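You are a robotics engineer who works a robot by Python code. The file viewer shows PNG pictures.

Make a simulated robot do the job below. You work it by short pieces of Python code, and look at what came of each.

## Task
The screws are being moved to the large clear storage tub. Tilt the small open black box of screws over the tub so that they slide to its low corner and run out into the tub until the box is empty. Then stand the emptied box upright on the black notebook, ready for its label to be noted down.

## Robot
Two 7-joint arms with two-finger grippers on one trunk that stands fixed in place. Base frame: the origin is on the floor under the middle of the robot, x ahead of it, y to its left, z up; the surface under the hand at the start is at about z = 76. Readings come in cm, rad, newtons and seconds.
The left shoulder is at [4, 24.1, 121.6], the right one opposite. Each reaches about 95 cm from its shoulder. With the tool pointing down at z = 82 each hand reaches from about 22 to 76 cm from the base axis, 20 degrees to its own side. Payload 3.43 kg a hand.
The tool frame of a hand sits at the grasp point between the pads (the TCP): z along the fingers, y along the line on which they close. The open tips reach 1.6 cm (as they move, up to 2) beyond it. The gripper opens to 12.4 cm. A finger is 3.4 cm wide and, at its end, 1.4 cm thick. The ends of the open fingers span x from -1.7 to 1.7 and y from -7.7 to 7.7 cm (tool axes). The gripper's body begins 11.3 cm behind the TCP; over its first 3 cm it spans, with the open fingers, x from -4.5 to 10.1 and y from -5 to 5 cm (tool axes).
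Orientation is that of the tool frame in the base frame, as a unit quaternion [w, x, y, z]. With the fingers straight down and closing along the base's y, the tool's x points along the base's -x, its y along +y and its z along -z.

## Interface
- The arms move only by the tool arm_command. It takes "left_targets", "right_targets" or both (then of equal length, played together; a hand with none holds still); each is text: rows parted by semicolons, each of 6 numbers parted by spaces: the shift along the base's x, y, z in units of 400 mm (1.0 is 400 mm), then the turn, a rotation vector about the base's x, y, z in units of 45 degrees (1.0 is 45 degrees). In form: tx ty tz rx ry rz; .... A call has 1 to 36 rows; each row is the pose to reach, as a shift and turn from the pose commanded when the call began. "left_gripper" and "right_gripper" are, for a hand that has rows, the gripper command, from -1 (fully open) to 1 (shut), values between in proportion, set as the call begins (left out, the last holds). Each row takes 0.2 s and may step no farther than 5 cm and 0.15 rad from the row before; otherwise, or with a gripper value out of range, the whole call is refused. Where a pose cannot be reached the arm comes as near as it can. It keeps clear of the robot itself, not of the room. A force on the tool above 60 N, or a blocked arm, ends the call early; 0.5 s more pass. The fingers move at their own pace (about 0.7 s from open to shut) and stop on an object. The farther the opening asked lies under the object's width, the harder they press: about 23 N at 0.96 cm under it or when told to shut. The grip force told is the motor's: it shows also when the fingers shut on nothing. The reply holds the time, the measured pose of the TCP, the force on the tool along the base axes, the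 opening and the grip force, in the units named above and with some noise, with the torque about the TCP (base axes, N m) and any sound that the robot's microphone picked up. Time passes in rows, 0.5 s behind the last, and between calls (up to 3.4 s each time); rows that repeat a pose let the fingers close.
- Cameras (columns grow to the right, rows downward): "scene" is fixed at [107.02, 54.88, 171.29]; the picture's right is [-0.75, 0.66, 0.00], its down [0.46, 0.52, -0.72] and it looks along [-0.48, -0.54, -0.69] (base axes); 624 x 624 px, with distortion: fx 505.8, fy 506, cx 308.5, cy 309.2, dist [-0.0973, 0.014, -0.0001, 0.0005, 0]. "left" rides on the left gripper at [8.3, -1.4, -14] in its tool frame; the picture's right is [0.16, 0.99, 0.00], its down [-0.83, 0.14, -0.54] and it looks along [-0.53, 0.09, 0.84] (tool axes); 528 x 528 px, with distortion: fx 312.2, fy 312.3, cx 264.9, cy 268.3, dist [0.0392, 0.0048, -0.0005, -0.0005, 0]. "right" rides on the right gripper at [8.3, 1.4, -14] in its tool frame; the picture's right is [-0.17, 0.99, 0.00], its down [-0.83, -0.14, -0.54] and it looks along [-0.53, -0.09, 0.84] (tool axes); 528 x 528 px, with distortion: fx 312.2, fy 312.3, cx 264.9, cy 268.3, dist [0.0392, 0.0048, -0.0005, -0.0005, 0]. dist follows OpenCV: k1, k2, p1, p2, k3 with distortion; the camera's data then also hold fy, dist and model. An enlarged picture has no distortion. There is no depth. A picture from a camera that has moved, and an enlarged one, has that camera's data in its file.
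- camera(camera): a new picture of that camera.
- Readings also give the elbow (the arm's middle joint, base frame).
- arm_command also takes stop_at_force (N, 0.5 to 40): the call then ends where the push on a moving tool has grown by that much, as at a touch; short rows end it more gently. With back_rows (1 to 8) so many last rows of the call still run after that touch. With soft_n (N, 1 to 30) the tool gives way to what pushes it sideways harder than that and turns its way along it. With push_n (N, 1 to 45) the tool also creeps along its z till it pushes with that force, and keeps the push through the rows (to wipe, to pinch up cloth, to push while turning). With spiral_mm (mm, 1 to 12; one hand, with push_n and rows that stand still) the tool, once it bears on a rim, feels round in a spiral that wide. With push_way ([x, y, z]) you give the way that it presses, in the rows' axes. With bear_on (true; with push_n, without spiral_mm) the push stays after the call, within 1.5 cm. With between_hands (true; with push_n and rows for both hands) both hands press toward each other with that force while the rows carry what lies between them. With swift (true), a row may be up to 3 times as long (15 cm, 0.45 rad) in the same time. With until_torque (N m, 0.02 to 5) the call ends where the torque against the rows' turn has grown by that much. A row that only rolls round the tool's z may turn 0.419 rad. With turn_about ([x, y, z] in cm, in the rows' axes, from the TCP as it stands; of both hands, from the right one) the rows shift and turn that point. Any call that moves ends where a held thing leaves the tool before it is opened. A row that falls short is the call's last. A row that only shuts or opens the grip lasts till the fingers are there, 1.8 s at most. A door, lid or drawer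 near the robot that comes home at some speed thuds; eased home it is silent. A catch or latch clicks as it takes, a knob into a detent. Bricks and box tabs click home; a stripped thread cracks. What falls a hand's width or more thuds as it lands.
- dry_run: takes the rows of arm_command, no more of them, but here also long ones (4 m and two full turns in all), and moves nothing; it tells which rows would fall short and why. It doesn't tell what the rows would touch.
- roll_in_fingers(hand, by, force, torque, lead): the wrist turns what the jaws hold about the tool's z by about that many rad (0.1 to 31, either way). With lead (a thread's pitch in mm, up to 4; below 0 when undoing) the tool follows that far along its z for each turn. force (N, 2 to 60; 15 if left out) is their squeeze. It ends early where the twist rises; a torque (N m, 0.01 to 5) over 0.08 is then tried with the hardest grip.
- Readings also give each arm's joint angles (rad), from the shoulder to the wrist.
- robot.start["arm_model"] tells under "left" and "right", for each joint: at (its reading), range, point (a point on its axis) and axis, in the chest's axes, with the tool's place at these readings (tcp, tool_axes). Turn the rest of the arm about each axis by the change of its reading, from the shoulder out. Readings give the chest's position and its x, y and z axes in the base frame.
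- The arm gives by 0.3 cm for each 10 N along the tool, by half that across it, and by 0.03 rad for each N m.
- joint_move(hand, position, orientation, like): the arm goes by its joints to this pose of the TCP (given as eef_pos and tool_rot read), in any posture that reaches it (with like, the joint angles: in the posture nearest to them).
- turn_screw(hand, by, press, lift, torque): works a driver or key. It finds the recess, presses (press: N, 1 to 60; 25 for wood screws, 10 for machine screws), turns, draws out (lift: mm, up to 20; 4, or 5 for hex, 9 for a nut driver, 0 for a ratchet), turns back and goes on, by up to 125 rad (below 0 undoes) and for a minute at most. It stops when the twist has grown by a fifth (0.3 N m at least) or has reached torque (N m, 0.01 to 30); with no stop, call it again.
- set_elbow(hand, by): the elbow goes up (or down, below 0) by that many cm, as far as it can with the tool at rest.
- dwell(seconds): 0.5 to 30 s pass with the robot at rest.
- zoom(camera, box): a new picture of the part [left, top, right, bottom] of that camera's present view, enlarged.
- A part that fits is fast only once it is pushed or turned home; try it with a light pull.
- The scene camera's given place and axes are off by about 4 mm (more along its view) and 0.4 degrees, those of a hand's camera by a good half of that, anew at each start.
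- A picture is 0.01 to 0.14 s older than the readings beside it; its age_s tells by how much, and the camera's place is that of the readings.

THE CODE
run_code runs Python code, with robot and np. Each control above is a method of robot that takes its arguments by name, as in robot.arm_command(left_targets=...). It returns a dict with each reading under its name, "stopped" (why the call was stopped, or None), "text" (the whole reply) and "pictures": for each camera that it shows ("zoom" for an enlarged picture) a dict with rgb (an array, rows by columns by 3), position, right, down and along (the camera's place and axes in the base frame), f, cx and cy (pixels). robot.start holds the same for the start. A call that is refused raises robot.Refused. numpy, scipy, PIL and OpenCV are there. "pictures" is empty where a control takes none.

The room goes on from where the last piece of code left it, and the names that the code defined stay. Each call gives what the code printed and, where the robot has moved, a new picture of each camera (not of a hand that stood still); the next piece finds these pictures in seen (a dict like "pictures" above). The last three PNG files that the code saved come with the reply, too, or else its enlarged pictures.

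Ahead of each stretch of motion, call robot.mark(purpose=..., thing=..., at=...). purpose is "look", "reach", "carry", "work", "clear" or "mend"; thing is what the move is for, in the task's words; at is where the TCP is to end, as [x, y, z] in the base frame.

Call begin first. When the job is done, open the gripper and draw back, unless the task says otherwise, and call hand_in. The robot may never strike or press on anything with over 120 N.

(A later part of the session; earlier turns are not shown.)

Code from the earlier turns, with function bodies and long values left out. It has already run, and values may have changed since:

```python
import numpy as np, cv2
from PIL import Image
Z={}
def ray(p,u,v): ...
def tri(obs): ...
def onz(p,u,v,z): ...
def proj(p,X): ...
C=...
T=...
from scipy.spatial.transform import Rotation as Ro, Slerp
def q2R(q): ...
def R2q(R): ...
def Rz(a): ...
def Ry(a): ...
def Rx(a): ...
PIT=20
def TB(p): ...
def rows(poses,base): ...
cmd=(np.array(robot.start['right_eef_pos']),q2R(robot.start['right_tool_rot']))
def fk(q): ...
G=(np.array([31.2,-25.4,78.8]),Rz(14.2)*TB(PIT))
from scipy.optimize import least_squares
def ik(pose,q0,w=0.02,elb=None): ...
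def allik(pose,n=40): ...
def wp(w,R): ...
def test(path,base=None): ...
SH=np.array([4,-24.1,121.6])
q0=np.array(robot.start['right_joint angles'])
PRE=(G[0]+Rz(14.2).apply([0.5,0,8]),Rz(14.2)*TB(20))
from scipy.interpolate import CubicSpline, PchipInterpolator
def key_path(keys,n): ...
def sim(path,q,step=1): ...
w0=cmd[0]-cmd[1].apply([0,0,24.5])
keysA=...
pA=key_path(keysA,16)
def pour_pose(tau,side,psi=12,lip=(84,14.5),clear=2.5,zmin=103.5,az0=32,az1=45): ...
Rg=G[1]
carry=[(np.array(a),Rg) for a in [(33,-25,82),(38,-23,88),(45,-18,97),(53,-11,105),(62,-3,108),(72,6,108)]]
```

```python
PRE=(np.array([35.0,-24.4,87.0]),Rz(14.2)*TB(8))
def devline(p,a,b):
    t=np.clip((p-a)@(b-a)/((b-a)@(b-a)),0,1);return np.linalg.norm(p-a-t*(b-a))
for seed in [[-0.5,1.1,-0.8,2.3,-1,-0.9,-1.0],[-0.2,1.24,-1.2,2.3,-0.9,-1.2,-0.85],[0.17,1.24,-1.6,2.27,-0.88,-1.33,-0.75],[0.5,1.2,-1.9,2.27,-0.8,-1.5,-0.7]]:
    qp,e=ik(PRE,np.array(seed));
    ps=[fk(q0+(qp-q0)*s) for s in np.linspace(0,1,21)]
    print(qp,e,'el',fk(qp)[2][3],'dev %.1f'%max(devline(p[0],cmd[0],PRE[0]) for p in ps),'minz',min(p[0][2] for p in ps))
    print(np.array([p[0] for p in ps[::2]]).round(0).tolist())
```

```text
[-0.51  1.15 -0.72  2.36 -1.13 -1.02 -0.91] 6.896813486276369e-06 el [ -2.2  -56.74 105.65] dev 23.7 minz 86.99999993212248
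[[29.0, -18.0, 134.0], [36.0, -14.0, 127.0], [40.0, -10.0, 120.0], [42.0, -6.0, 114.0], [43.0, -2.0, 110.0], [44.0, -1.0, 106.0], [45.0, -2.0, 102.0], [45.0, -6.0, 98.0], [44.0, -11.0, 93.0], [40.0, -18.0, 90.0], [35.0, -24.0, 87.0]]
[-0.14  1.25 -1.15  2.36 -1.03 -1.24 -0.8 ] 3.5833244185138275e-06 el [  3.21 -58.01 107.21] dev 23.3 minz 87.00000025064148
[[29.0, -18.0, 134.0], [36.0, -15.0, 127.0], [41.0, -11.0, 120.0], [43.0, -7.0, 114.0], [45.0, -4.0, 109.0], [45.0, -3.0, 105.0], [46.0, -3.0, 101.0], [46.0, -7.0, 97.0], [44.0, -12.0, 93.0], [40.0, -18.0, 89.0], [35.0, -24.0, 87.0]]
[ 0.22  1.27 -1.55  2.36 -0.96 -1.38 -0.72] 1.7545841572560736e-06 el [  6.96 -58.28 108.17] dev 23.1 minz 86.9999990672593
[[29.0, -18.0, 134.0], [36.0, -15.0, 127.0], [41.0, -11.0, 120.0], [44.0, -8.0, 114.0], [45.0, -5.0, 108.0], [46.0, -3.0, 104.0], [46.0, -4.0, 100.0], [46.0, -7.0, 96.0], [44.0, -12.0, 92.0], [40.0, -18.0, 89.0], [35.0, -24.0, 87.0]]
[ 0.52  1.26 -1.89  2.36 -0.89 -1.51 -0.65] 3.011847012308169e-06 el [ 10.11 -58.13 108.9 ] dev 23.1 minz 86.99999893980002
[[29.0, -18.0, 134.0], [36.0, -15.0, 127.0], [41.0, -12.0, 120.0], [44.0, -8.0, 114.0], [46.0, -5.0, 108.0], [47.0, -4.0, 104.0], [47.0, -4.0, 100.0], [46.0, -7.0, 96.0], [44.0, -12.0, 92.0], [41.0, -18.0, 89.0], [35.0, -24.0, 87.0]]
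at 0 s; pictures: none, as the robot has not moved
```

```python
qp,e=ik(PRE,np.array([0.17,1.24,-1.6,2.27,-0.88,-1.33,-0.75]))
def jpath(n): return [fk(q0+(qp-q0)*s)[:2] for s in np.linspace(0,1,n+1)[1:]]
def steps(path,base):
    P=[base]+list(path)
    return max(np.linalg.norm(np.array(b[0])-a[0]) for a,b in zip(P,P[1:])),max((b[1]*a[1].inv()).magnitude() for a,b in zip(P,P[1:]))
for n in (24,30):
    print(steps(jpath(n),cmd)); test(jpath(n)+[G])
carry=[(np.array(a,float),Rz(y)*TB(20)) for a,y in [((42,-20,87),15),((59,-6,101),19),((68,5,107),22)]]
pp=[pour_pose(t,-1,psi=25,lip=(82.5,13.5))[:2] for t in (30,60,90,120,150,165)]
test(jpath(24)+[G]+carry+pp)
```

```text
(np.float64(4.391829110918851), 0.14890388047175207)
every row is in reach
(np.float64(3.517515705694494), 0.11918239310550185)
every row is in reach
right hand would fall short: row 30 (row 30: joint 7 at its end (1 is at the shoulder); short by 1.9 cm and 4.782 rad; another posture of the arm reaches the last pose)
at 0 s; pictures: scene
```

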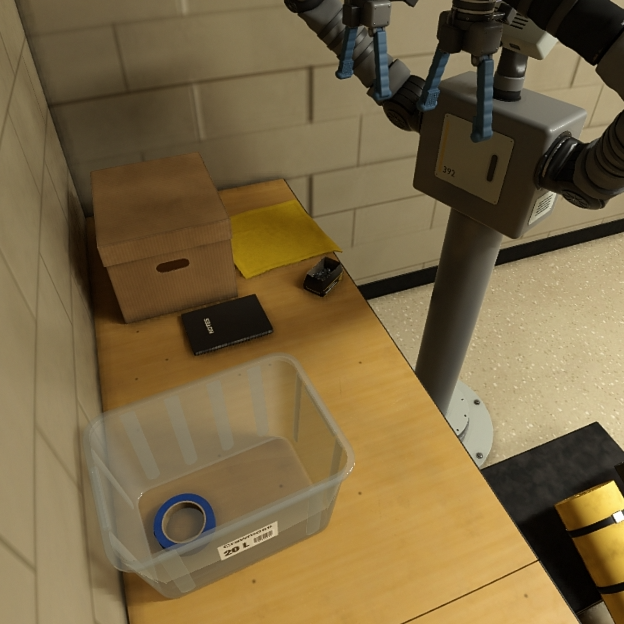

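```python
def rows(poses,base):
    out=[];prev=np.zeros(3)
    for p,R in poses:
        t=(np.array(p,float)-base[0])/40; r=(R*base[1].inv()).as_rotvec()
        a=np.linalg.norm(r)
        if a>1e-6:
            r2=r/a*(a-2*np.pi)
            if np.linalg.norm(r2-prev)<np.linalg.norm(r-prev): r=r2
        prev=r
        out.append(' '.join('%.5f'%v for v in [*t,*(r/(np.pi/4))]))
    return '; '.join(out)
def test(path,base=None):
    r=robot.dry_run(right_targets=rows(path,base or cmd));print(r['text'].split('\n')[0])
test(jpath(24)+[G]+carry+pp)
pp1=[pour_pose(t,1,psi=12)[:2] for t in (30,60,90,120,150,165)]
test(jpath(24)+[G]+carry+pp1)
PL=(np.array([61.8,-29.3,80.3]),Rz(-15)*TB(20))
test(jpath(20)+[G]+carry+pp[1:5]+[pp[2],pp[0],carry[2],(np.array([61,-15,100.]),Rz(0)*TB(20)),PL])
```

```text
every row is in reach
right hand would fall short: row 31, 32, 33, 34 (row 31: joint 7 at its end (1 is at the shoulder); short by 2.3 cm and 0.663 rad; another posture of the arm reaches the last pose)
every row is in reach
at 0 s; pictures: scene
```

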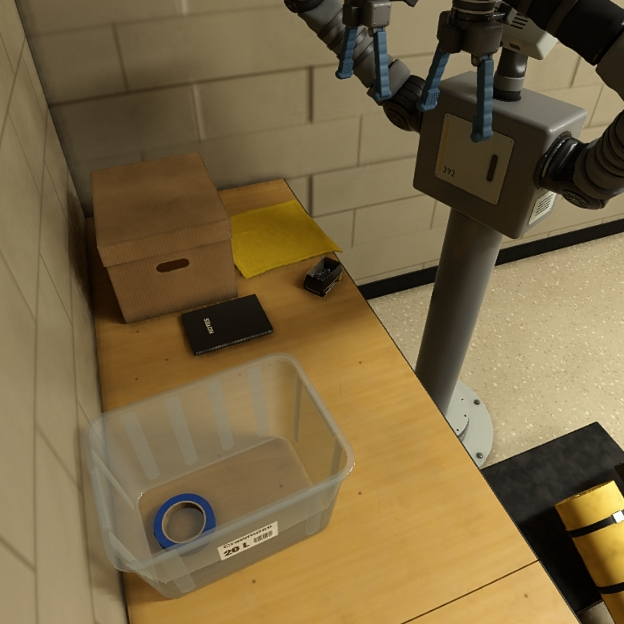

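```python
def ease(n,a=0.15):
    t=np.linspace(0,1,n+1); tt=np.linspace(0,1,2001)
    v=np.minimum(1,np.minimum(tt/a+0.15,(1-tt)/a+0.15)); s=np.cumsum(v); s=(s-s[0])/(s[-1]-s[0])
    return np.interp(t,tt,s)[1:]
def go(path,**kw):
    global cmd,last
    r=robot.arm_command(right_targets=rows(path,cmd),**kw)
    last=r
    if r['stopped'] is None: cmd=(np.array(path[-1][0],float),path[-1][1])
    else: cmd=(np.array(r['right_eef_pos']),q2R(r['right_tool_rot']))
    print('\n'.join(l for l in r['text'].split('\n') if not l.startswith(('left_','chest'))))
    print('stopped',r['stopped'],'cmd',cmd[0],'rot err',np.degrees((q2R(r['right_tool_rot'])*cmd[1].inv()).as_rotvec()))
    return r
path=[fk(q0+(qp-q0)*s)[:2] for s in ease(30)]
print(steps(path,cmd))
d=robot.dry_run(right_targets=rows(path+[G]+carry[1:]+[pp[1],pp[3],pp[5]],cmd))['text'].split('\n')[0];print(d)
d=robot.dry_run(right_targets=rows(path+[G],cmd))['text'].split('\n')[0];print(d)
if d.startswith('every') and steps(path,cmd)[1]<0.149:
    robot.mark(purpose='reach',thing='small open black box of screws',at=[35.0,-24.4,87.0])
    r=go(path,right_gripper=-1)
```

```text
(np.float64(3.7171105786196574), 0.13366495551667124)
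every row is in reach
every row is in reach
time_s: 6.6
right_eef_pos: [34.72, -24.33, 86.97]
right_tool_rot: [-0.082, 0.75, 0.094, 0.65]
right_contact_force: [0.1, 0.5, 0.0]
right_wrist_torque: [-0.02, -0.03, -0.01]
right_grip_width: 12.42
right_finger_force: 0.0
right_joint angles: [0.302, 1.274, -1.648, 2.361, -0.937, -1.421, -0.707]
right_elbow: [7.75, -58.05, 108.54]
right joints allow a turn about the tool's z of: [3.84, -2.618]
stopped None cmd [ 35.  -24.4  87. ] rot err [0.   0.17 0.13]
at 7 s; pictures: scene, right
```

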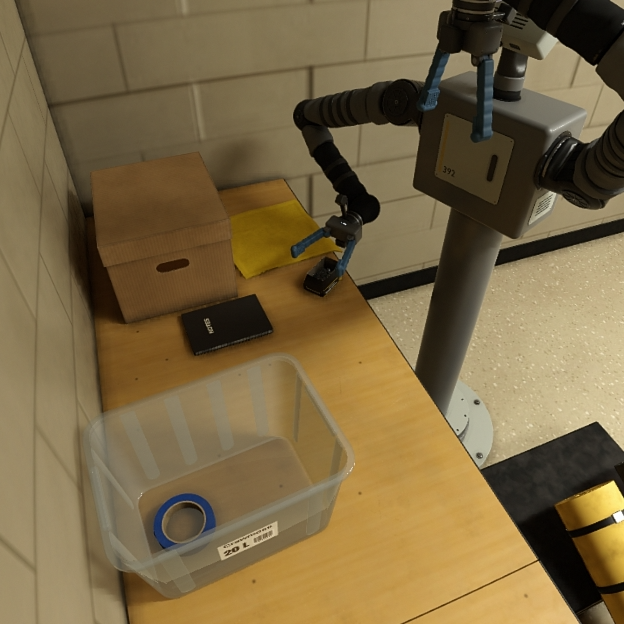

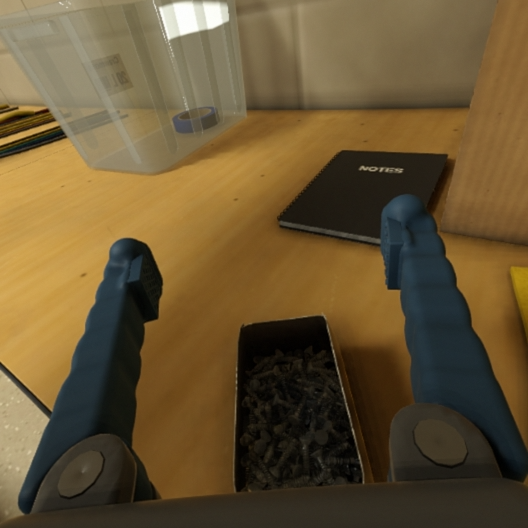

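```python
P1=dict(seen)
Z['b1']=robot.zoom(camera='right',box=[200,295,400,495])['pictures']['zoom']
Z['n1']=robot.zoom(camera='right',box=[265,100,465,300])['pictures']['zoom']
Z['s1']=robot.zoom(camera='scene',box=[270,180,400,310])['pictures']['zoom']
print(P1['right']['position'])
```

```text
[ 22.85 -28.74  97.24]
at 7 s; pictures: 030_zoom.png, 031_zoom.png, 032_zoom.png
```

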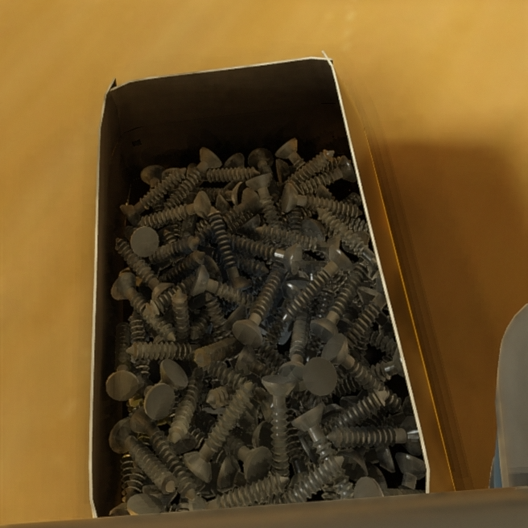

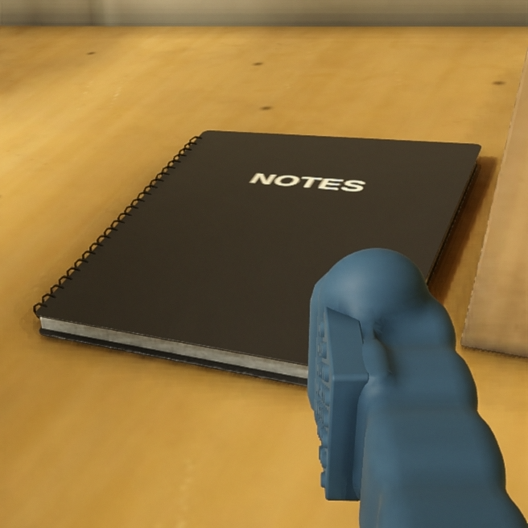

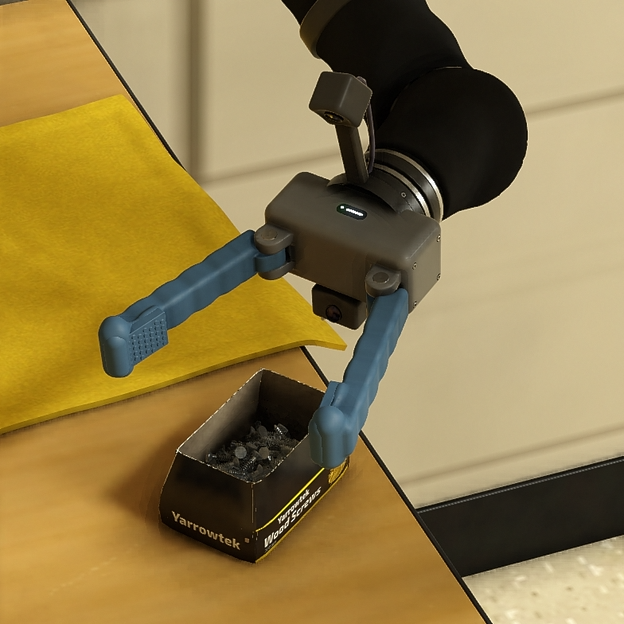

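```python
for k,uv in [('D',(108,90)),('A',(331,61))]:
    o=C[k]
    print(k,*tri([(Z['b1'],*uv),(Z['r'],*o[1]),(Z['l'],*o[2])]),*tri([(Z['b1'],*uv),(Z['s'],*o[0])]),*tri([(Z['b1'],*uv),(Z['r'],*o[1]),(Z['l'],*o[2]),(Z['s'],*o[0])]))
for z in (81.5,82):
    print(z,[onz(Z['b1'],*uv,z) for uv in [(108,90),(100,130),(91,470),(331,61),(340,100),(426,465)]])
print('shoulder -y',[onz(Z['b1'],*uv,78.8) for uv in [(368,140),(455,488)]])
print('nb',*tri([(Z['n1'],40,316),(Z['rn'],394,89)]),*tri([(Z['n1'],203,131),(Z['rn'],405,415)]),*tri([(Z['n1'],481,145),(Z['rn'],154,431)]))
print('nb bottom',*tri([(Z['n1'],40,333),(Z['rn'],392,83)]))
print('spot',*tri([(Z['n1'],498,83),(Z['sc'],202,570)]),*tri([(Z['n1'],266,108),(Z['rn'],380,493)]))
print('carton foot',*tri([(Z['n1'],463,346),(Z['rn'],86,181)]))
```

```text
D [ 34.96 -21.79  81.23] [0.3, 0.09, 0.21] [ 34.45 -21.77  81.51] [0.01, 0.01] [ 34.79 -21.73  81.58] [0.3, 0.18, 0.31, 0.25]
A [ 36.59 -27.04  80.74] [0.13, 0.05, 0.17] [ 35.73 -26.96  81.5 ] [0.13, 0.13] [ 36.19 -26.83  81.55] [0.37, 0.19, 0.4, 0.41]
81.5 [array([ 34.47, -21.77,  81.5 ]), array([ 33.31, -21.91,  81.5 ]), array([ 26.55, -23.77,  81.5 ]), array([ 35.83, -27.06,  81.5 ]), array([ 34.71, -27.35,  81.5 ]), array([ 27.59, -29.24,  81.5 ])]
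82 [array([ 34.1 , -21.99,  82.  ]), array([ 32.97, -22.12,  82.  ]), array([ 26.43, -23.92,  82.  ]), array([ 35.42, -27.11,  82.  ]), array([ 34.33, -27.4 ,  82.  ]), array([ 27.44, -29.22,  82.  ])]
shoulder -y [array([ 35.55, -27.9 ,  78.8 ]), array([ 28.12, -29.84,  78.8 ])]
nb [ 54.53 -19.84  76.53] [0.0, 0.0] [ 74.68 -26.32  76.55] [0.07, 0.07] [ 69.93 -40.65  76.55] [0.01, 0.01]
nb bottom [ 54.53 -19.8   75.64] [0.09, 0.09]
spot [ 80.59 -43.59  75.79] [0.07, 0.07] [ 80.76 -30.05  75.32] [0.03, 0.03]
carton foot [ 53.69 -37.4   75.26] [0.04, 0.04]
at 7 s; pictures: none, as the robot has not moved
```

```python
Rt0=q2R(robot.start['right_tool_rot']);Rt1=q2R(last['right_tool_rot'])
OBS={
'A':[('s',213,291),('r',287,434),('l',252,457),('b1',331,61)],
'B':[('s',323,185),('r',109,219),('l',80,171)],
'C':[('s',424,223),('r',227,115),('l',221,106)],
'D':[('s',310,334),('r',399,340),('l',380,402),('b1',108,90)],
'shD':[('s',314,397),('r',424,328),('l',436,402)],'shC':[('s',437,272),('r',238,76),('l',266,77)],
'botD':[('s',314,438),('l',461,396)],'botC':[('s',437,312),('l',297,75)],
'n1':[('sn',444,124),('rn',111,108)],'n2':[('sn',537,305),('rn',394,89),('n1',40,316)],
'n3':[('sn',127,430),('rn',405,415),('n1',203,131)],'n4':[('sn',58,230),('rn',154,431),('n1',481,145)],
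'cf':[('sn',356,138),('rn',86,181),('n1',463,346)],'ct':[('sc',459,260),('rn',38,472)],
'sp1':[('n1',498,83),('sc',202,570)],'sp2':[('n1',266,108),('rn',380,493),('st',218,63)],
'sp3':[('st',601,329),('rt',409,20),('lt',321,17)],
}
grp=lambda k:'S' if k[0]=='s' else 'L' if k[0]=='l' else 'R0' if k[0]=='r' else 'R1'
def corr(k,x):
    p=dict(Z[k]);g=grp(k)
    if g=='S': dt,dr=x[0:3],x[3:6]
    elif g=='L': dt,dr=x[6:9],x[9:12]
    else:
        Rt=Rt0 if g=='R0' else Rt1; e=x[18:24] if g=='R0' else x[24:30]
        dt,dr=Rt.apply(x[12:15])+e[:3],Rt.apply(x[15:18])+e[3:]
    D=Ro.from_rotvec(dr);p['position']=p['position']+dt
    for a in('right','down','along'):p[a]=D.apply(p[a])
    return p
names=list(OBS)
sig=np.array([.35]*3+[.005]*3+[.2]*3+[.003]*3+[.17]*3+[.003]*3+([.07]*3+[.0015]*3)*2)
X0=np.array([tri([(Z[k],u,v) for k,u,v in OBS[n]])[0] for n in names])
def res(v):
    x=v[:30];zt=v[30];X=v[31:].reshape(-1,3);cams={k:corr(k,x) for k in Z};r=[x/sig]
    for n,P in zip(names,X):
        for k,u,w in OBS[n]: r.append((proj(cams[k],P)-[u,w])/2.5)
        if n in('cf','sp1','sp2','sp3','botD','botC'): r.append([(P[2]-zt)/0.1])
    return np.concatenate(r)
s=least_squares(res,np.r_[np.zeros(30),76,X0.ravel()],loss='soft_l1')
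cov=np.linalg.inv(s.jac.T@s.jac);print('table',s.x[30],np.sqrt(cov[30,30]),s.cost)
XB=dict(zip(names,s.x[31:].reshape(-1,3)));xc=s.x[:30]
for n in names: print(n,XB[n])
print(xc/sig)
ctr=np.mean([XB[k] for k in 'ABCD'],0);ax=XB['A']+XB['D']-XB['B']-XB['C'];print(ctr,np.degrees(np.arctan2(ax[1],ax[0])))
print('nb',np.mean([XB[k] for k in ['n1','n2','n3','n4']],0))
```

```text
table 75.74883000237689 0.2502384428754822 34.60199222637035
A [ 36.36 -26.94  81.02]
B [ 27.39 -29.38  81.05]
C [ 25.95 -24.17  81.16]
D [ 34.88 -21.75  81.16]
shD [ 35.45 -21.12  78.13]
shC [ 25.26 -23.77  78.15]
botD [ 35.59 -21.01  75.79]
botC [ 25.22 -23.75  75.74]
n1 [ 49.51 -33.84  76.76]
n2 [ 54.25 -19.86  76.83]
n3 [ 74.22 -26.31  76.88]
n4 [ 69.52 -40.52  76.86]
cf [ 53.21 -37.22  75.75]
ct [ 52.79 -36.67 101.63]
sp1 [ 81.16 -43.65  75.73]
sp2 [ 80.17 -29.99  75.73]
sp3 [69.2  26.28 75.75]
[ 0.17 -0.45 -0.53 -0.08 -0.99  0.08 -0.6   0.25 -0.29  0.33  0.9   0.57
  0.32  0.12  0.1   0.04  0.48  0.31 -0.16  0.    0.27 -0.06  0.02 -0.23
  0.32 -0.01 -0.07 -0.03 -0.23 -0.03]
[ 31.15 -25.56  81.1 ] 15.167421227848322
nb [ 61.88 -30.13  76.83]
at 7 s; pictures: none, as the robot has not moved
```

```python
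def lin(a,b,n,e=0.25):
    sl=Slerp([0,1],Ro.concatenate([a[1],b[1]]))
    return [(np.array(a[0])+(np.array(b[0])-a[0])*s,sl(min(1,s))) for s in ease(n,e)]
G=(np.array([31.4,-25.55,78.45]),Rz(15.1)*TB(20))
path=lin(cmd,G,8);print(steps(path,cmd));test(path)
robot.mark(purpose='reach',thing='small open black box of screws',at=G[0].tolist())
r=go(path,right_gripper=-0.6,stop_at_force=6)
Z['s2']=robot.zoom(camera='scene',box=[280,215,380,315])['pictures']['zoom']
```

```text
(np.float64(1.4260860414610506), 0.032040512701551525)
every row is in reach
time_s: 10.9
right_eef_pos: [31.41, -25.5, 78.63]
right_tool_rot: [-0.075, 0.812, 0.107, 0.569]
right_contact_force: [0.4, 0.4, 0.3]
right_wrist_torque: [0.01, 0.0, 0.0]
right_grip_width: 9.87
right_finger_force: 0.0
right_joint angles: [0.276, 1.25, -1.717, 2.255, -0.881, -1.34, -0.712]
right_elbow: [7.49, -57.89, 107.49]
right joints allow a turn about the tool's z of: [3.84, -2.618]
stopped None cmd [ 31.4  -25.55  78.45] rot err [ 0.01 -0.04 -0.09]
at 11 s; pictures: scene, right, 035_zoom.png
```

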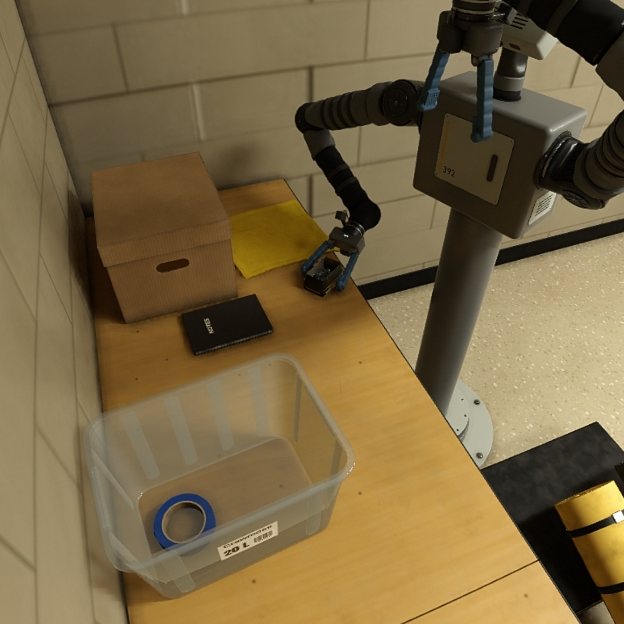

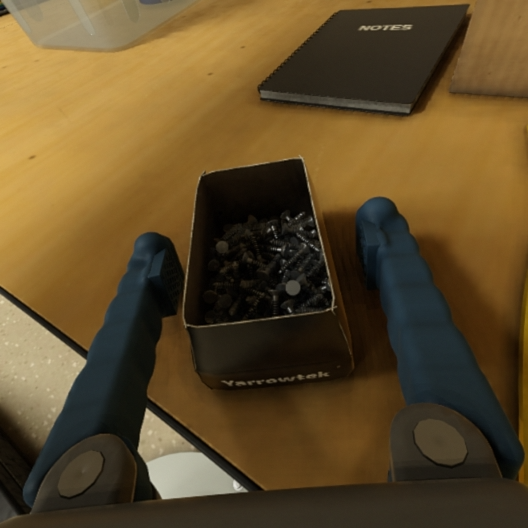

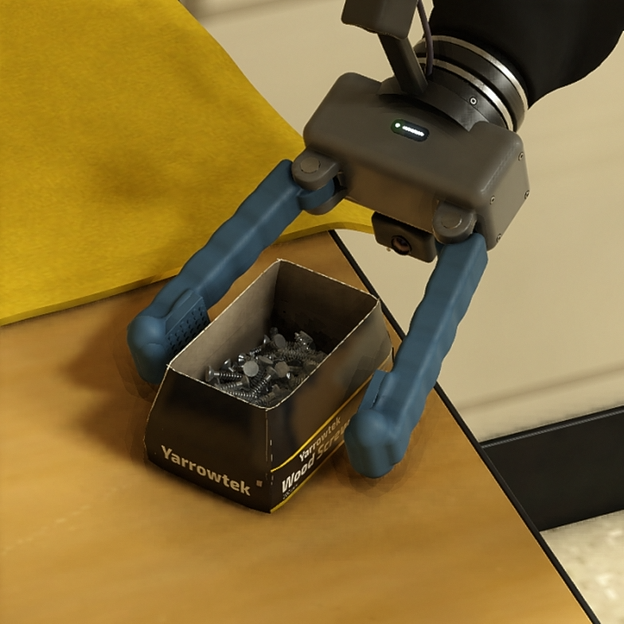

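```python
P2=dict(seen)
tp=np.array(last['right_eef_pos']);tR=q2R(last['right_tool_rot']);Rb=tR*TB(20).inv()
for k,uv in zip('DABC',[(203,173),(301,158),(334,309),(185,327)]):
    X=onz(P2['right'],*uv,81.15);print(k,X,XB[k],Rb.inv().apply(X-tp))
print([Rb.inv().apply(onz(P2['right'],*uv,78.2)-tp) for uv in [(352,345),(183,325)]])
Z['b2']=robot.zoom(camera='right',box=[120,130,420,430])['pictures']['zoom']
```

```text
D [ 35.13 -21.67  81.15] [ 34.88 -21.75  81.16] [4.59 2.74 2.52]
A [ 36.39 -26.95  81.15] [ 36.36 -26.94  81.02] [ 4.43 -2.69  2.52]
B [ 27.41 -29.37  81.15] [ 27.39 -29.38  81.05] [-4.86 -2.7   2.52]
C [ 26.02 -24.06  81.15] [ 25.95 -24.17  81.16] [-4.83  2.79  2.52]
[array([-5.04, -3.47, -0.43]), array([-3.07,  4.17, -0.43])]
at 11 s; pictures: 037_zoom.png
```

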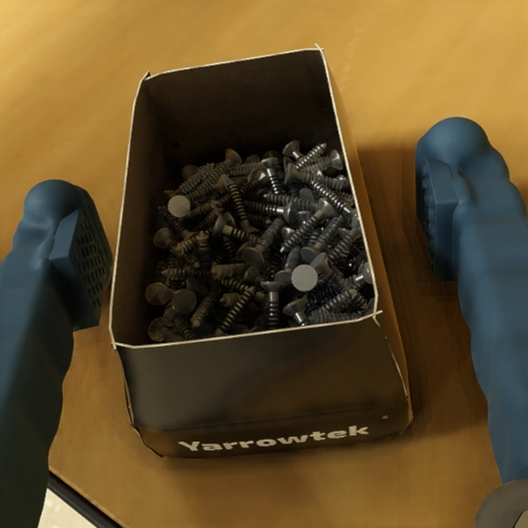

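```python
def gcmd(w): return 1-2*w/12.4
r=go([cmd],right_gripper=gcmd(5.9))
Z['s3']=robot.zoom(camera='scene',box=[280,215,380,315])['pictures']['zoom']
```

```text
time_s: 11.6
right_eef_pos: [31.4, -25.49, 78.62]
right_tool_rot: [-0.075, 0.812, 0.107, 0.569]
right_contact_force: [-0.1, 0.5, 0.5]
right_mean force: [-0.07, 0.05, 0.28]
right_wrist_torque: [-0.07, -0.17, 0.01]
right_grip_width: 7.21
right_finger_force: 23.3
right_joint angles: [0.276, 1.25, -1.717, 2.255, -0.881, -1.34, -0.712]
right_elbow: [7.49, -57.89, 107.49]
right joints allow a turn about the tool's z of: [3.84, -2.618]
stopped None cmd [ 31.4  -25.55  78.45] rot err [ 0.01 -0.04 -0.09]
at 12 s; pictures: scene, right, 039_zoom.png
```

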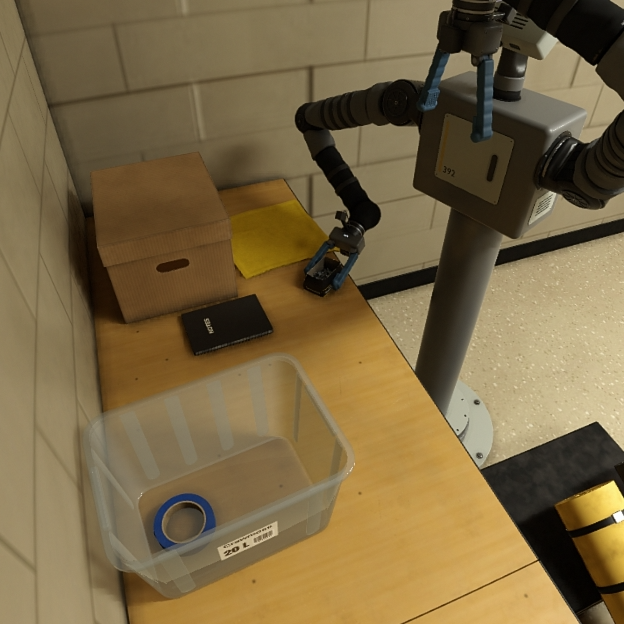

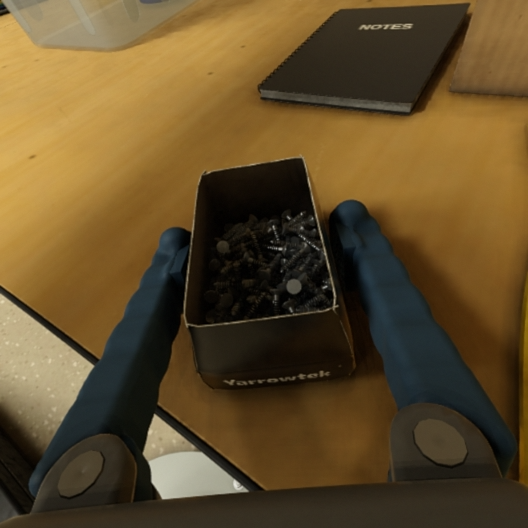

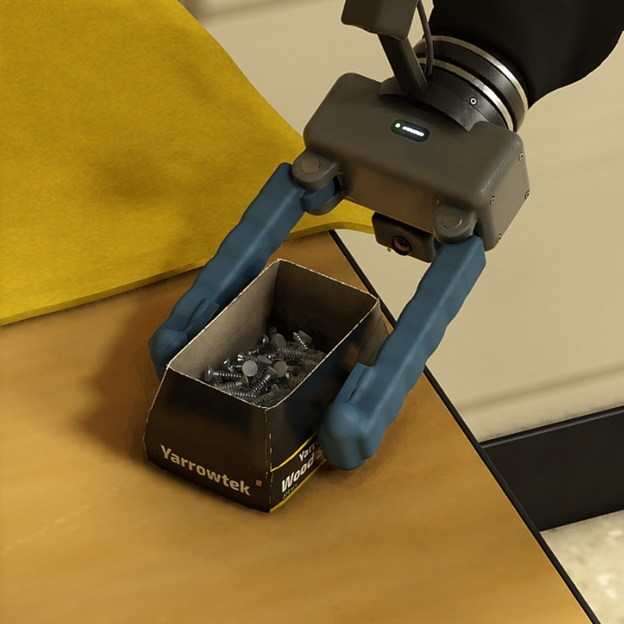

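```python
def spline(keys,n,e=0.25):
    # keys: list of (pos,R); arc-length timed, eased
    P=np.array([k[0] for k in keys],float);Rs=Ro.concatenate([k[1] for k in keys])
    d=np.r_[0,np.cumsum([np.hypot(np.linalg.norm(P[i+1]-P[i]),25*(Rs[i+1]*Rs[i].inv()).magnitude()) for i in range(len(P)-1)])];d/=d[-1]
    f=CubicSpline(d,P,bc_type='natural');sl=Slerp(d,Rs)
    return [(f(min(s,1)),sl(min(s,1))) for s in ease(n,e)]
Rg=G[1]
path=spline([cmd,((32.2,-25.3,81),Rg),((35.5,-23.8,83.8),Rg),((40,-21.3,86.5),Rg)],9,0.35)
print(steps(path,cmd));test(path)
robot.mark(purpose='carry',thing='small open black box of screws',at=[40,-21.3,86.5])
r=go(path)
Z['b3']=robot.zoom(camera='right',box=[120,130,420,430])['pictures']['zoom']
```

```text
(np.float64(2.0320181967775706), 3.122502256758253e-17)
every row is in reach
time_s: 13.9
right_eef_pos: [40.02, -21.5, 86.69]
right_tool_rot: [-0.075, 0.812, 0.107, 0.568]
right_contact_force: [-0.3, 0.6, -5.6]
right_wrist_torque: [-0.01, -0.03, 0.02]
right_grip_width: 7.21
right_finger_force: 22.5
right_joint angles: [0.506, 1.225, -1.602, 2.436, -0.483, -1.265, -1.031]
right_elbow: [11.4, -57.52, 108.17]
right joints allow a turn about the tool's z of: [6.283, -2.443]
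stopped None cmd [ 40.  -21.3  86.5] rot err [ 0.    0.05 -0.08]
at 14 s; pictures: scene, right, 043_zoom.png
```

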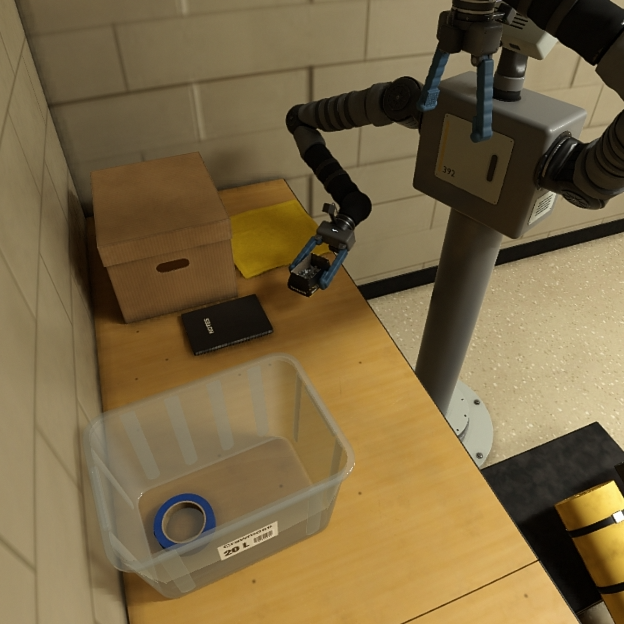

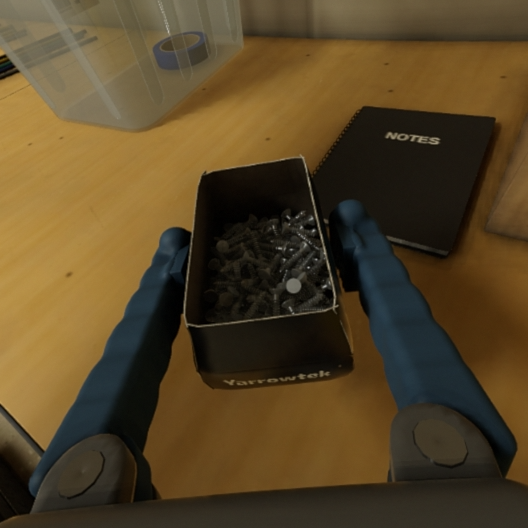

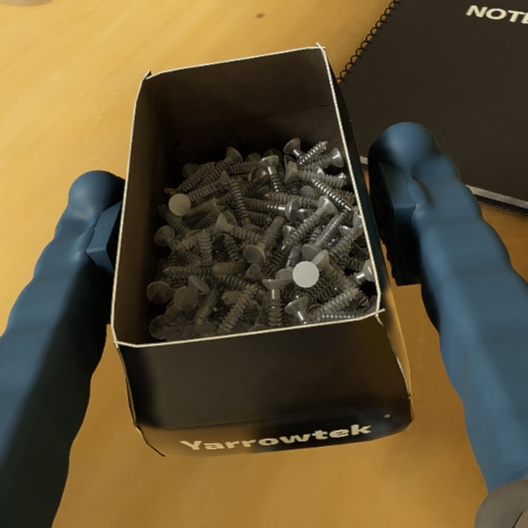

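```python
cs,cl=corr('st',xc),corr('lt',xc)
for k,o in T.items(): print(k,*tri([(cs,*o[0]),(cl,*o[1])]))
rim_uv=[(80,172),(250,110),(425,50),(455,50),(480,70),(535,160),(586,250),(590,275),(570,300),(400,378),(170,490),(125,500),(95,480),(70,340),(44,215),(55,188)]
RIM=np.array([onz(cs,u,v,99.9) for u,v in rim_uv]);print(RIM[:,:2].round(1).tolist())
RIMd=np.concatenate([np.linspace(a,b,20) for a,b in zip(RIM,np.roll(RIM,-1,0))])
print('tape',tri([(cs,248,390),(cl,206,260)])[0])
def pour_pose(tau,psi=25,lip=(82.5,13.8),clear=2.5,zmin=103.0,az0=35,az1=45,side=-1):
    az=np.radians(az0+(az1-az0)*np.clip((tau-90)/60,0,1)); t=np.radians(tau)
    gb=np.array([np.sin(az)*np.sin(t),side*np.cos(az)*np.sin(t),-np.cos(t)])
    gt=TB(PIT).inv().apply(gb)
    th=np.degrees(np.arcsin(gt[2])); rho=np.degrees(np.arctan2(gt[1],-gt[0]))
    R=Rz(psi)*Ry(th)*Rx(rho)*TB(0)
    assert np.allclose(R.apply(gt),[0,0,-1],atol=1e-6)
    Rb=R*TB(PIT).inv(); off=Rb.apply([4.55,side*2.7,2.5])
    body=np.array([[x,y,z] for x,ys in [(-5.5,5.5),(10.1,4),(11.5,4)] for y in (-ys,ys) for z in (-11.3,-18)]+[[x,y,z] for x in(-2,2) for y in (-5.7,5.7) for z in (-3,-11)])
    low=R.apply(body)[:,2].min()
    a,b=zmin-off[2],100.2+clear-low
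    z=np.logaddexp(a,b)
    return np.array([lip[0]-off[0],lip[1]-off[1],z]),R
boxpts=TB(20).inv().apply([[x,y,z] for x in np.linspace(-5.6,5.3,5) for y in(-3.7,0,3.7) for z in(-2.9,0,2.5)])
hand=np.array([[x,y,z] for x in(-1.7,1.7) for y in(-5.5,5.5) for z in np.linspace(-11,2,7)]+[[x,y,z] for x in(-4.5,0,5,11) for y in(-5,0,5) for z in(-11.3,-14.5,-18)]+[[5.5*np.cos(a),5.5*np.sin(a),z] for a in np.arange(0,6.3,.8) for z in(-21,-25,-29)])
def clr(path):
    out=[]
    for p,R in path:
        X=R.apply(np.r_[boxpts,hand])+p
        out.append(np.min(np.linalg.norm(X[:,None]-RIMd[None],axis=2)))
    return np.array(out).round(1)
for t in range(15,170,15): p,R=pour_pose(t);print(t,p,'wrist d %.1f'%np.linalg.norm(p-R.apply([0,0,24.5])-SH),clr([(p,R)]))
pathC=spline([cmd,((49.5,-16.5,92),Rz(17)*TB(20)),((56.5,-9.5,101),Rz(20)*TB(20)),((63,-1,107),Rz(23)*TB(20)),((71.5,9,107.8),Rz(25)*TB(20)),pour_pose(20)],26,0.25)
print(steps(pathC,cmd),clr(pathC),[round(np.linalg.norm(p-R.apply([0,0,24.5])-SH)) for p,R in pathC])
test(pathC+[pour_pose(t) for t in range(35,171,15)])
```

```text
near-y [69.03  4.66 99.33] [0.0, 0.0]
near+y [76.   29.98 99.99] [0.17, 0.17]
far+y [111.4   20.42 100.32] [0.11, 0.11]
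far-y [105.3   -4.8   99.83] [0.01, 0.01]
[[102.0, -5.5], [87.7, -1.6], [71.5, 3.2], [69.3, 5.1], [69.2, 8.5], [72.1, 19.3], [74.9, 28.2], [76.2, 30.0], [78.8, 30.4], [92.2, 26.6], [108.3, 22.5], [110.9, 21.0], [111.8, 18.6], [108.9, 8.1], [106.0, -3.5], [104.3, -5.4]]
tape [99.05 10.01 78.78]
15 [ 76.92  15.13 104.3 ] wrist d 61.5 [2.5]
30 [ 77.08  16.   104.97] wrist d 63.3 [2.8]
45 [ 77.73  16.77 105.64] wrist d 65.2 [3.6]
60 [ 78.71  17.16 106.4 ] wrist d 66.5 [4.5]
75 [ 79.66  16.98 107.21] wrist d 66.7 [5.2]
90 [ 80.28  16.26 107.99] wrist d 65.7 [6.1]
105 [ 80.7   15.2  108.54] wrist d 64.5 [5.3]
120 [ 80.72  13.92 109.48] wrist d 62.8 [3.1]
135 [ 80.44  12.62 111.99] wrist d 61.0 [2.8]
150 [ 80.04  11.39 114.46] wrist d 59.8 [2.9]
165 [ 79.63  10.33 117.44] wrist d 59.5 [4.2]
(np.float64(3.1556754720340536), 0.08493531342970823) [34.1 33.  31.5 29.5 27.1 24.4 21.8 19.3 17.  14.8 12.7 10.3  8.   6.2
  5.1  5.   5.3  5.3  5.1  4.7  4.1  3.7  3.3  3.1  2.9  2.8] [30, 30, 30, 31, 31, 32, 32, 32, 33, 33, 34, 35, 37, 39, 41, 44, 46, 49, 52, 54, 56, 58, 60, 61, 62, 62]
every row is in reach
at 14 s; pictures: scene
```

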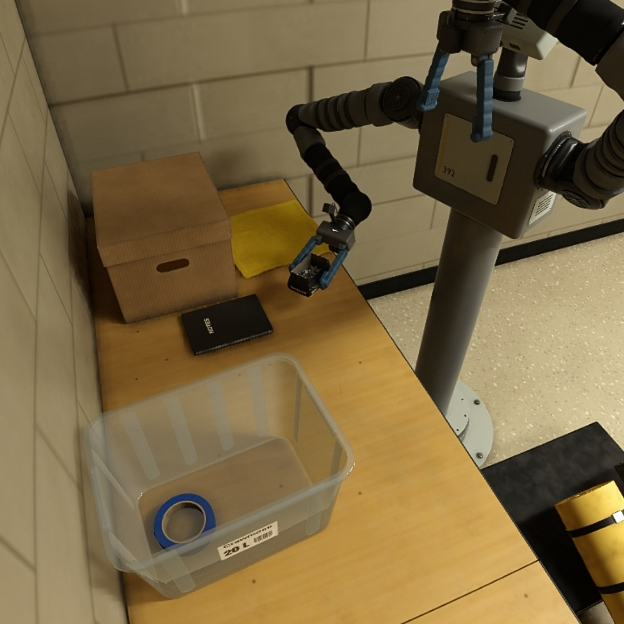

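```python
def PP(t):
    p,R=pour_pose(t,clear=3.2,zmin=103.3)
    p[2]=np.logaddexp(p[2]*2,106.0*2)/2
    return p,R
pathC=spline([cmd,((49.5,-16.5,92),Rz(17)*TB(20)),((56.5,-9.5,101),Rz(20)*TB(20)),((63,-1,107),Rz(23)*TB(20)),((71.5,9,108),Rz(25)*TB(20)),PP(20)],26,0.25)
print(steps(pathC,cmd),clr(pathC),clr([PP(t) for t in range(20,170,10)]))
robot.mark(purpose='carry',thing='small open black box of screws',at=PP(20)[0].tolist())
r=go(pathC)
Z['s4']=robot.zoom(camera='scene',box=[70,260,370,560])['pictures']['zoom']
```

```text
(np.float64(3.1384709651298692), 0.08640684592806919) [34.1 33.  31.5 29.5 27.1 24.4 21.8 19.3 17.1 14.9 12.7 10.3  8.1  6.2
  5.1  5.   5.3  5.4  5.3  5.1  4.7  4.5  4.3  4.2  4.1  4. ] [4.  4.  4.2 4.4 5.  5.3 5.7 6.4 6.6 4.7 3.6 3.4 3.5 3.6 4.4]
time_s: 19.5
right_eef_pos: [77.08, 15.32, 106.32]
right_tool_rot: [-0.185, 0.867, 0.047, 0.461]
right_contact_force: [0.3, 0.5, -5.1]
right_wrist_torque: [-0.01, -0.01, -0.01]
right_grip_width: 7.21
right_finger_force: 23.1
right_joint angles: [1.354, 0.01, -1.295, 1.159, 0.84, -1.094, -1.667]
right_elbow: [40.05, -21.48, 114.48]
right joints allow a turn about the tool's z of: [2.793, -2.094]
stopped None cmd [ 76.92  15.41 106.09] rot err [-0.18 -0.    0.06]
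at 20 s; pictures: scene, right, 048_zoom.png
```

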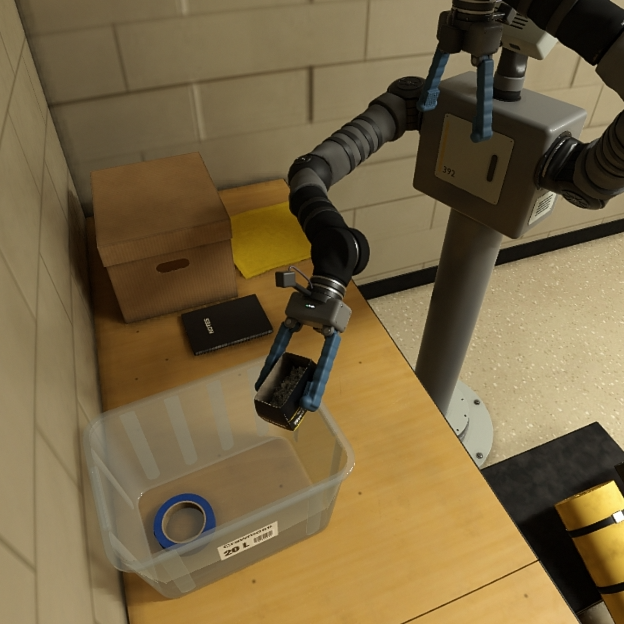

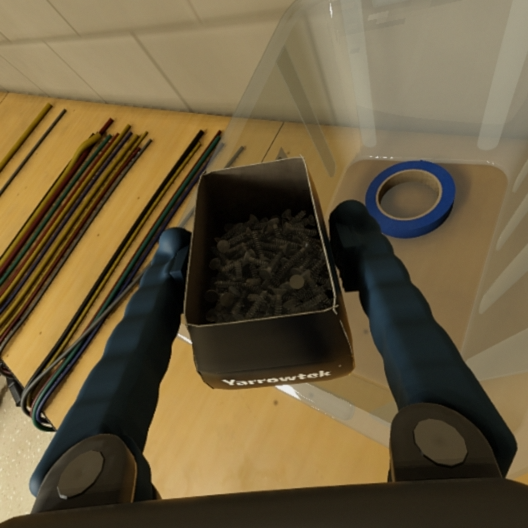

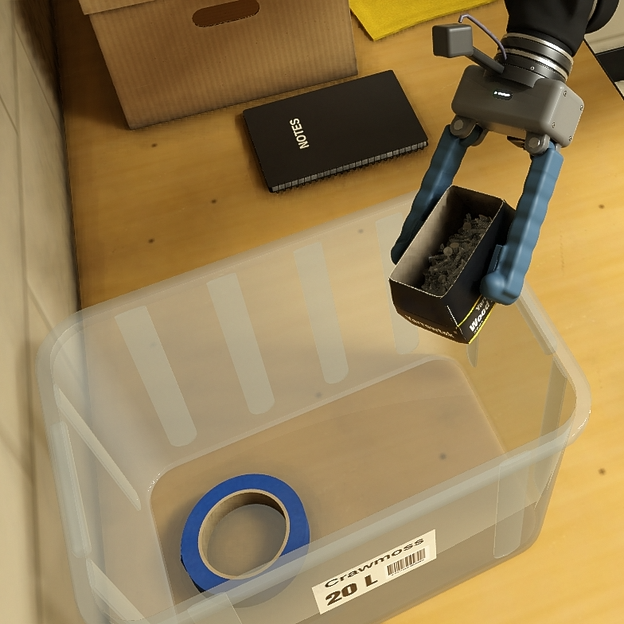

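```python
p=seen['right'];im=p['rgb'].copy()
for X in RIMd[::3]:
    if (X-p['position'])@p['along']>3:
        u=proj(p,X)
        if np.all(np.abs(u)<2000): cv2.circle(im,tuple(int(v) for v in u),2,(255,0,0),-1)
for z in (76,84,92,100):
    u=proj(p,[82.5,13.8,z]);cv2.circle(im,tuple(int(v) for v in u),3,(0,255,0),-1)
Image.fromarray(im).save('chk.png')
```

```text
at 20 s; pictures: chk.png
```

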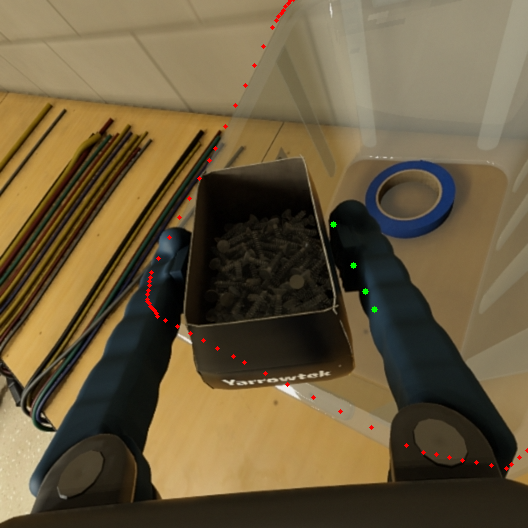

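```python
taus=np.interp(np.arange(1,37),[0,1,7,35,36],[20,22,46,99,100])
path=[PP(t) for t in taus];print(steps(path,cmd));test(path)
robot.mark(purpose='work',thing='small open black box of screws',at=path[-1][0].tolist())
r=go(path)
Z['s5']=robot.zoom(camera='scene',box=[70,300,370,600])['pictures']['zoom']
```

```text
(np.float64(0.298015154099026), 0.08836924149306115)
every row is in reach
time_s: 27.2
right_eef_pos: [80.67, 15.6, 108.93]
right_tool_rot: [-0.47, 0.612, -0.611, 0.174]
right_contact_force: [0.9, 0.3, -4.2]
right_wrist_torque: [-0.02, 0.02, 0.0]
right_grip_width: 7.21
right_finger_force: 22.8
right_joint angles: [1.264, -0.141, -0.93, 0.946, 0.716, -1.101, -0.321]
right_elbow: [38.89, -16.12, 112.45]
right joints allow a turn about the tool's z of: [1.92, -3.142]
stopped None cmd [ 80.61  15.58 108.77] rot err [-0.2   0.19 -0.21]
at 27 s; pictures: scene, right, 052_zoom.png
```

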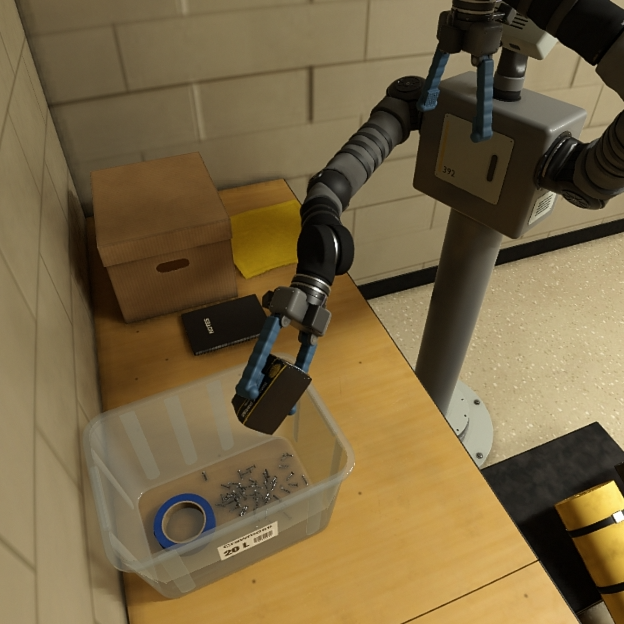

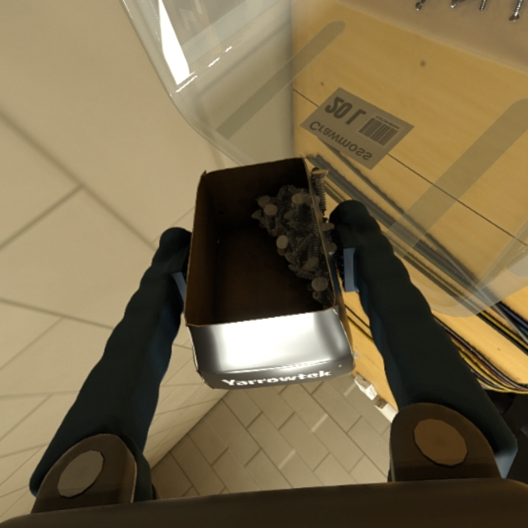

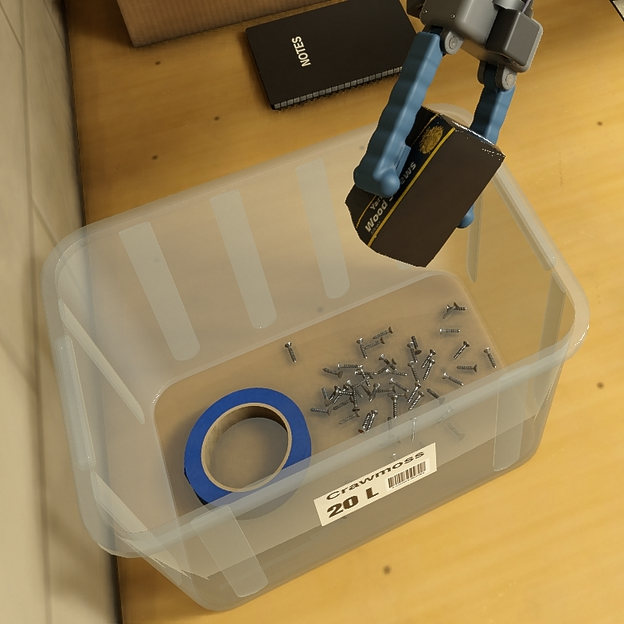

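```python
taus=100+55*ease(34,0.08)
path=[PP(t) for t in taus];path+= [path[-1]]*2;print(steps(path,cmd));test(path)
robot.mark(purpose='work',thing='small open black box of screws',at=path[-1][0].tolist())
r=go(path)
Z['s6']=robot.zoom(camera='scene',box=[70,300,370,600])['pictures']['zoom']
Z['b6']=robot.zoom(camera='right',box=[150,130,390,370])['pictures']['zoom']
```

```text
(np.float64(0.35240381900680084), 0.033762351641951835)
every row is in reach
time_s: 35.0
right_eef_pos: [80.02, 10.98, 116.28]
right_tool_rot: [0.716, -0.251, 0.65, 0.049]
right_contact_force: [0.4, 0.4, -3.0]
right_mean force: [-0.08, -0.2, -2.73]
right_wrist_torque: [-0.01, -0.02, -0.01]
right_grip_width: 7.21
right_finger_force: 23.0
right_joint angles: [0.915, -0.103, -0.618, 1.299, 0.077, -0.653, 0.363]
right_elbow: [34.49, -18.49, 101.57]
right joints allow a turn about the tool's z of: [0.698, -5.585]
stopped None cmd [ 79.88  11.02 116.09] rot err [0.19 0.06 0.03]
at 35 s; pictures: scene, right, 056_zoom.png, 057_zoom.png
```

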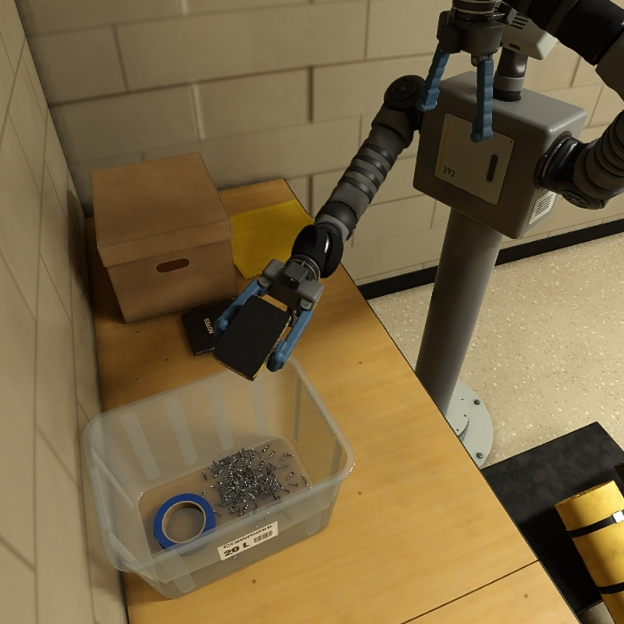

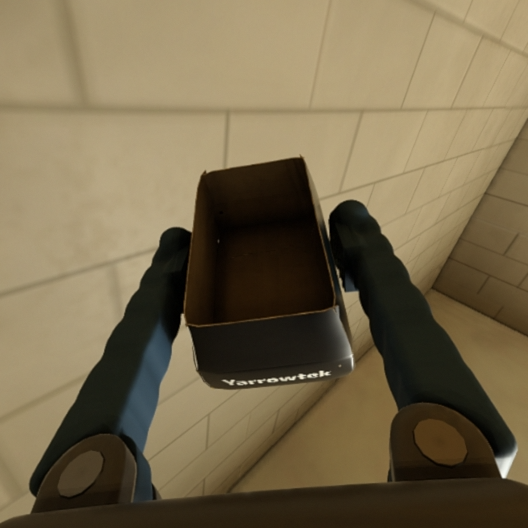

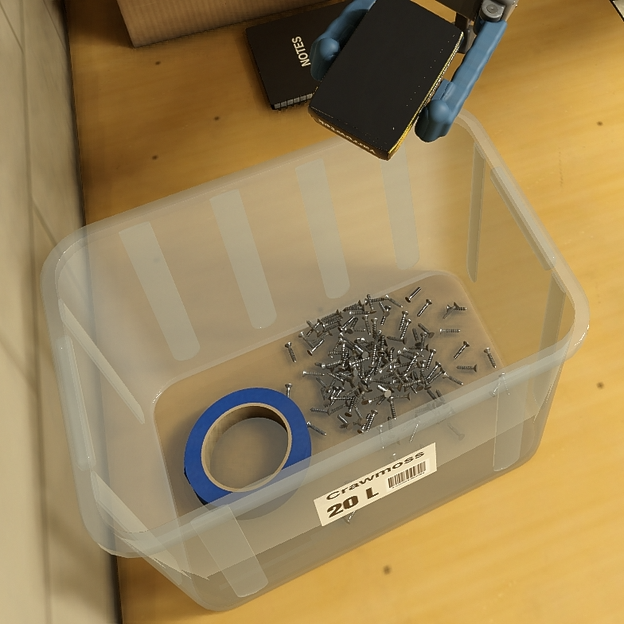

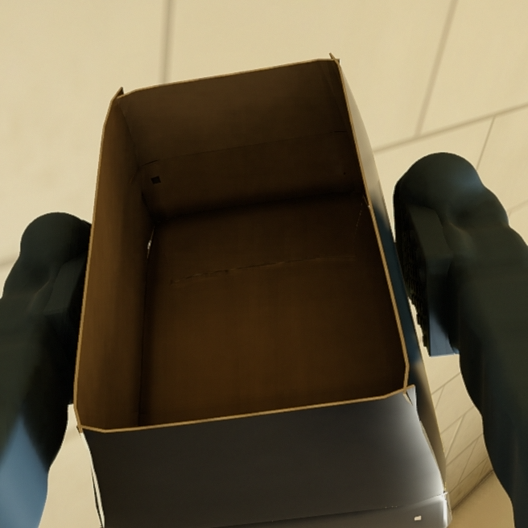

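```python
z=robot.zoom(camera='right',box=[245,145,365,265])['pictures']['zoom']
z2=robot.zoom(camera='right',box=[245,225,365,345])['pictures']['zoom']
def br(a,g=0.45): return (255*(a/255.)**g).astype(np.uint8)
Image.fromarray(np.concatenate([br(z['rgb']),br(z2['rgb'])],1)).save('corner.png')
z3=robot.zoom(camera='scene',box=[200,270,320,390])['pictures']['zoom']
Image.fromarray(br(z3['rgb'],0.7)).save('out.png')
```

```text
at 35 s; pictures: corner.png, out.png
```

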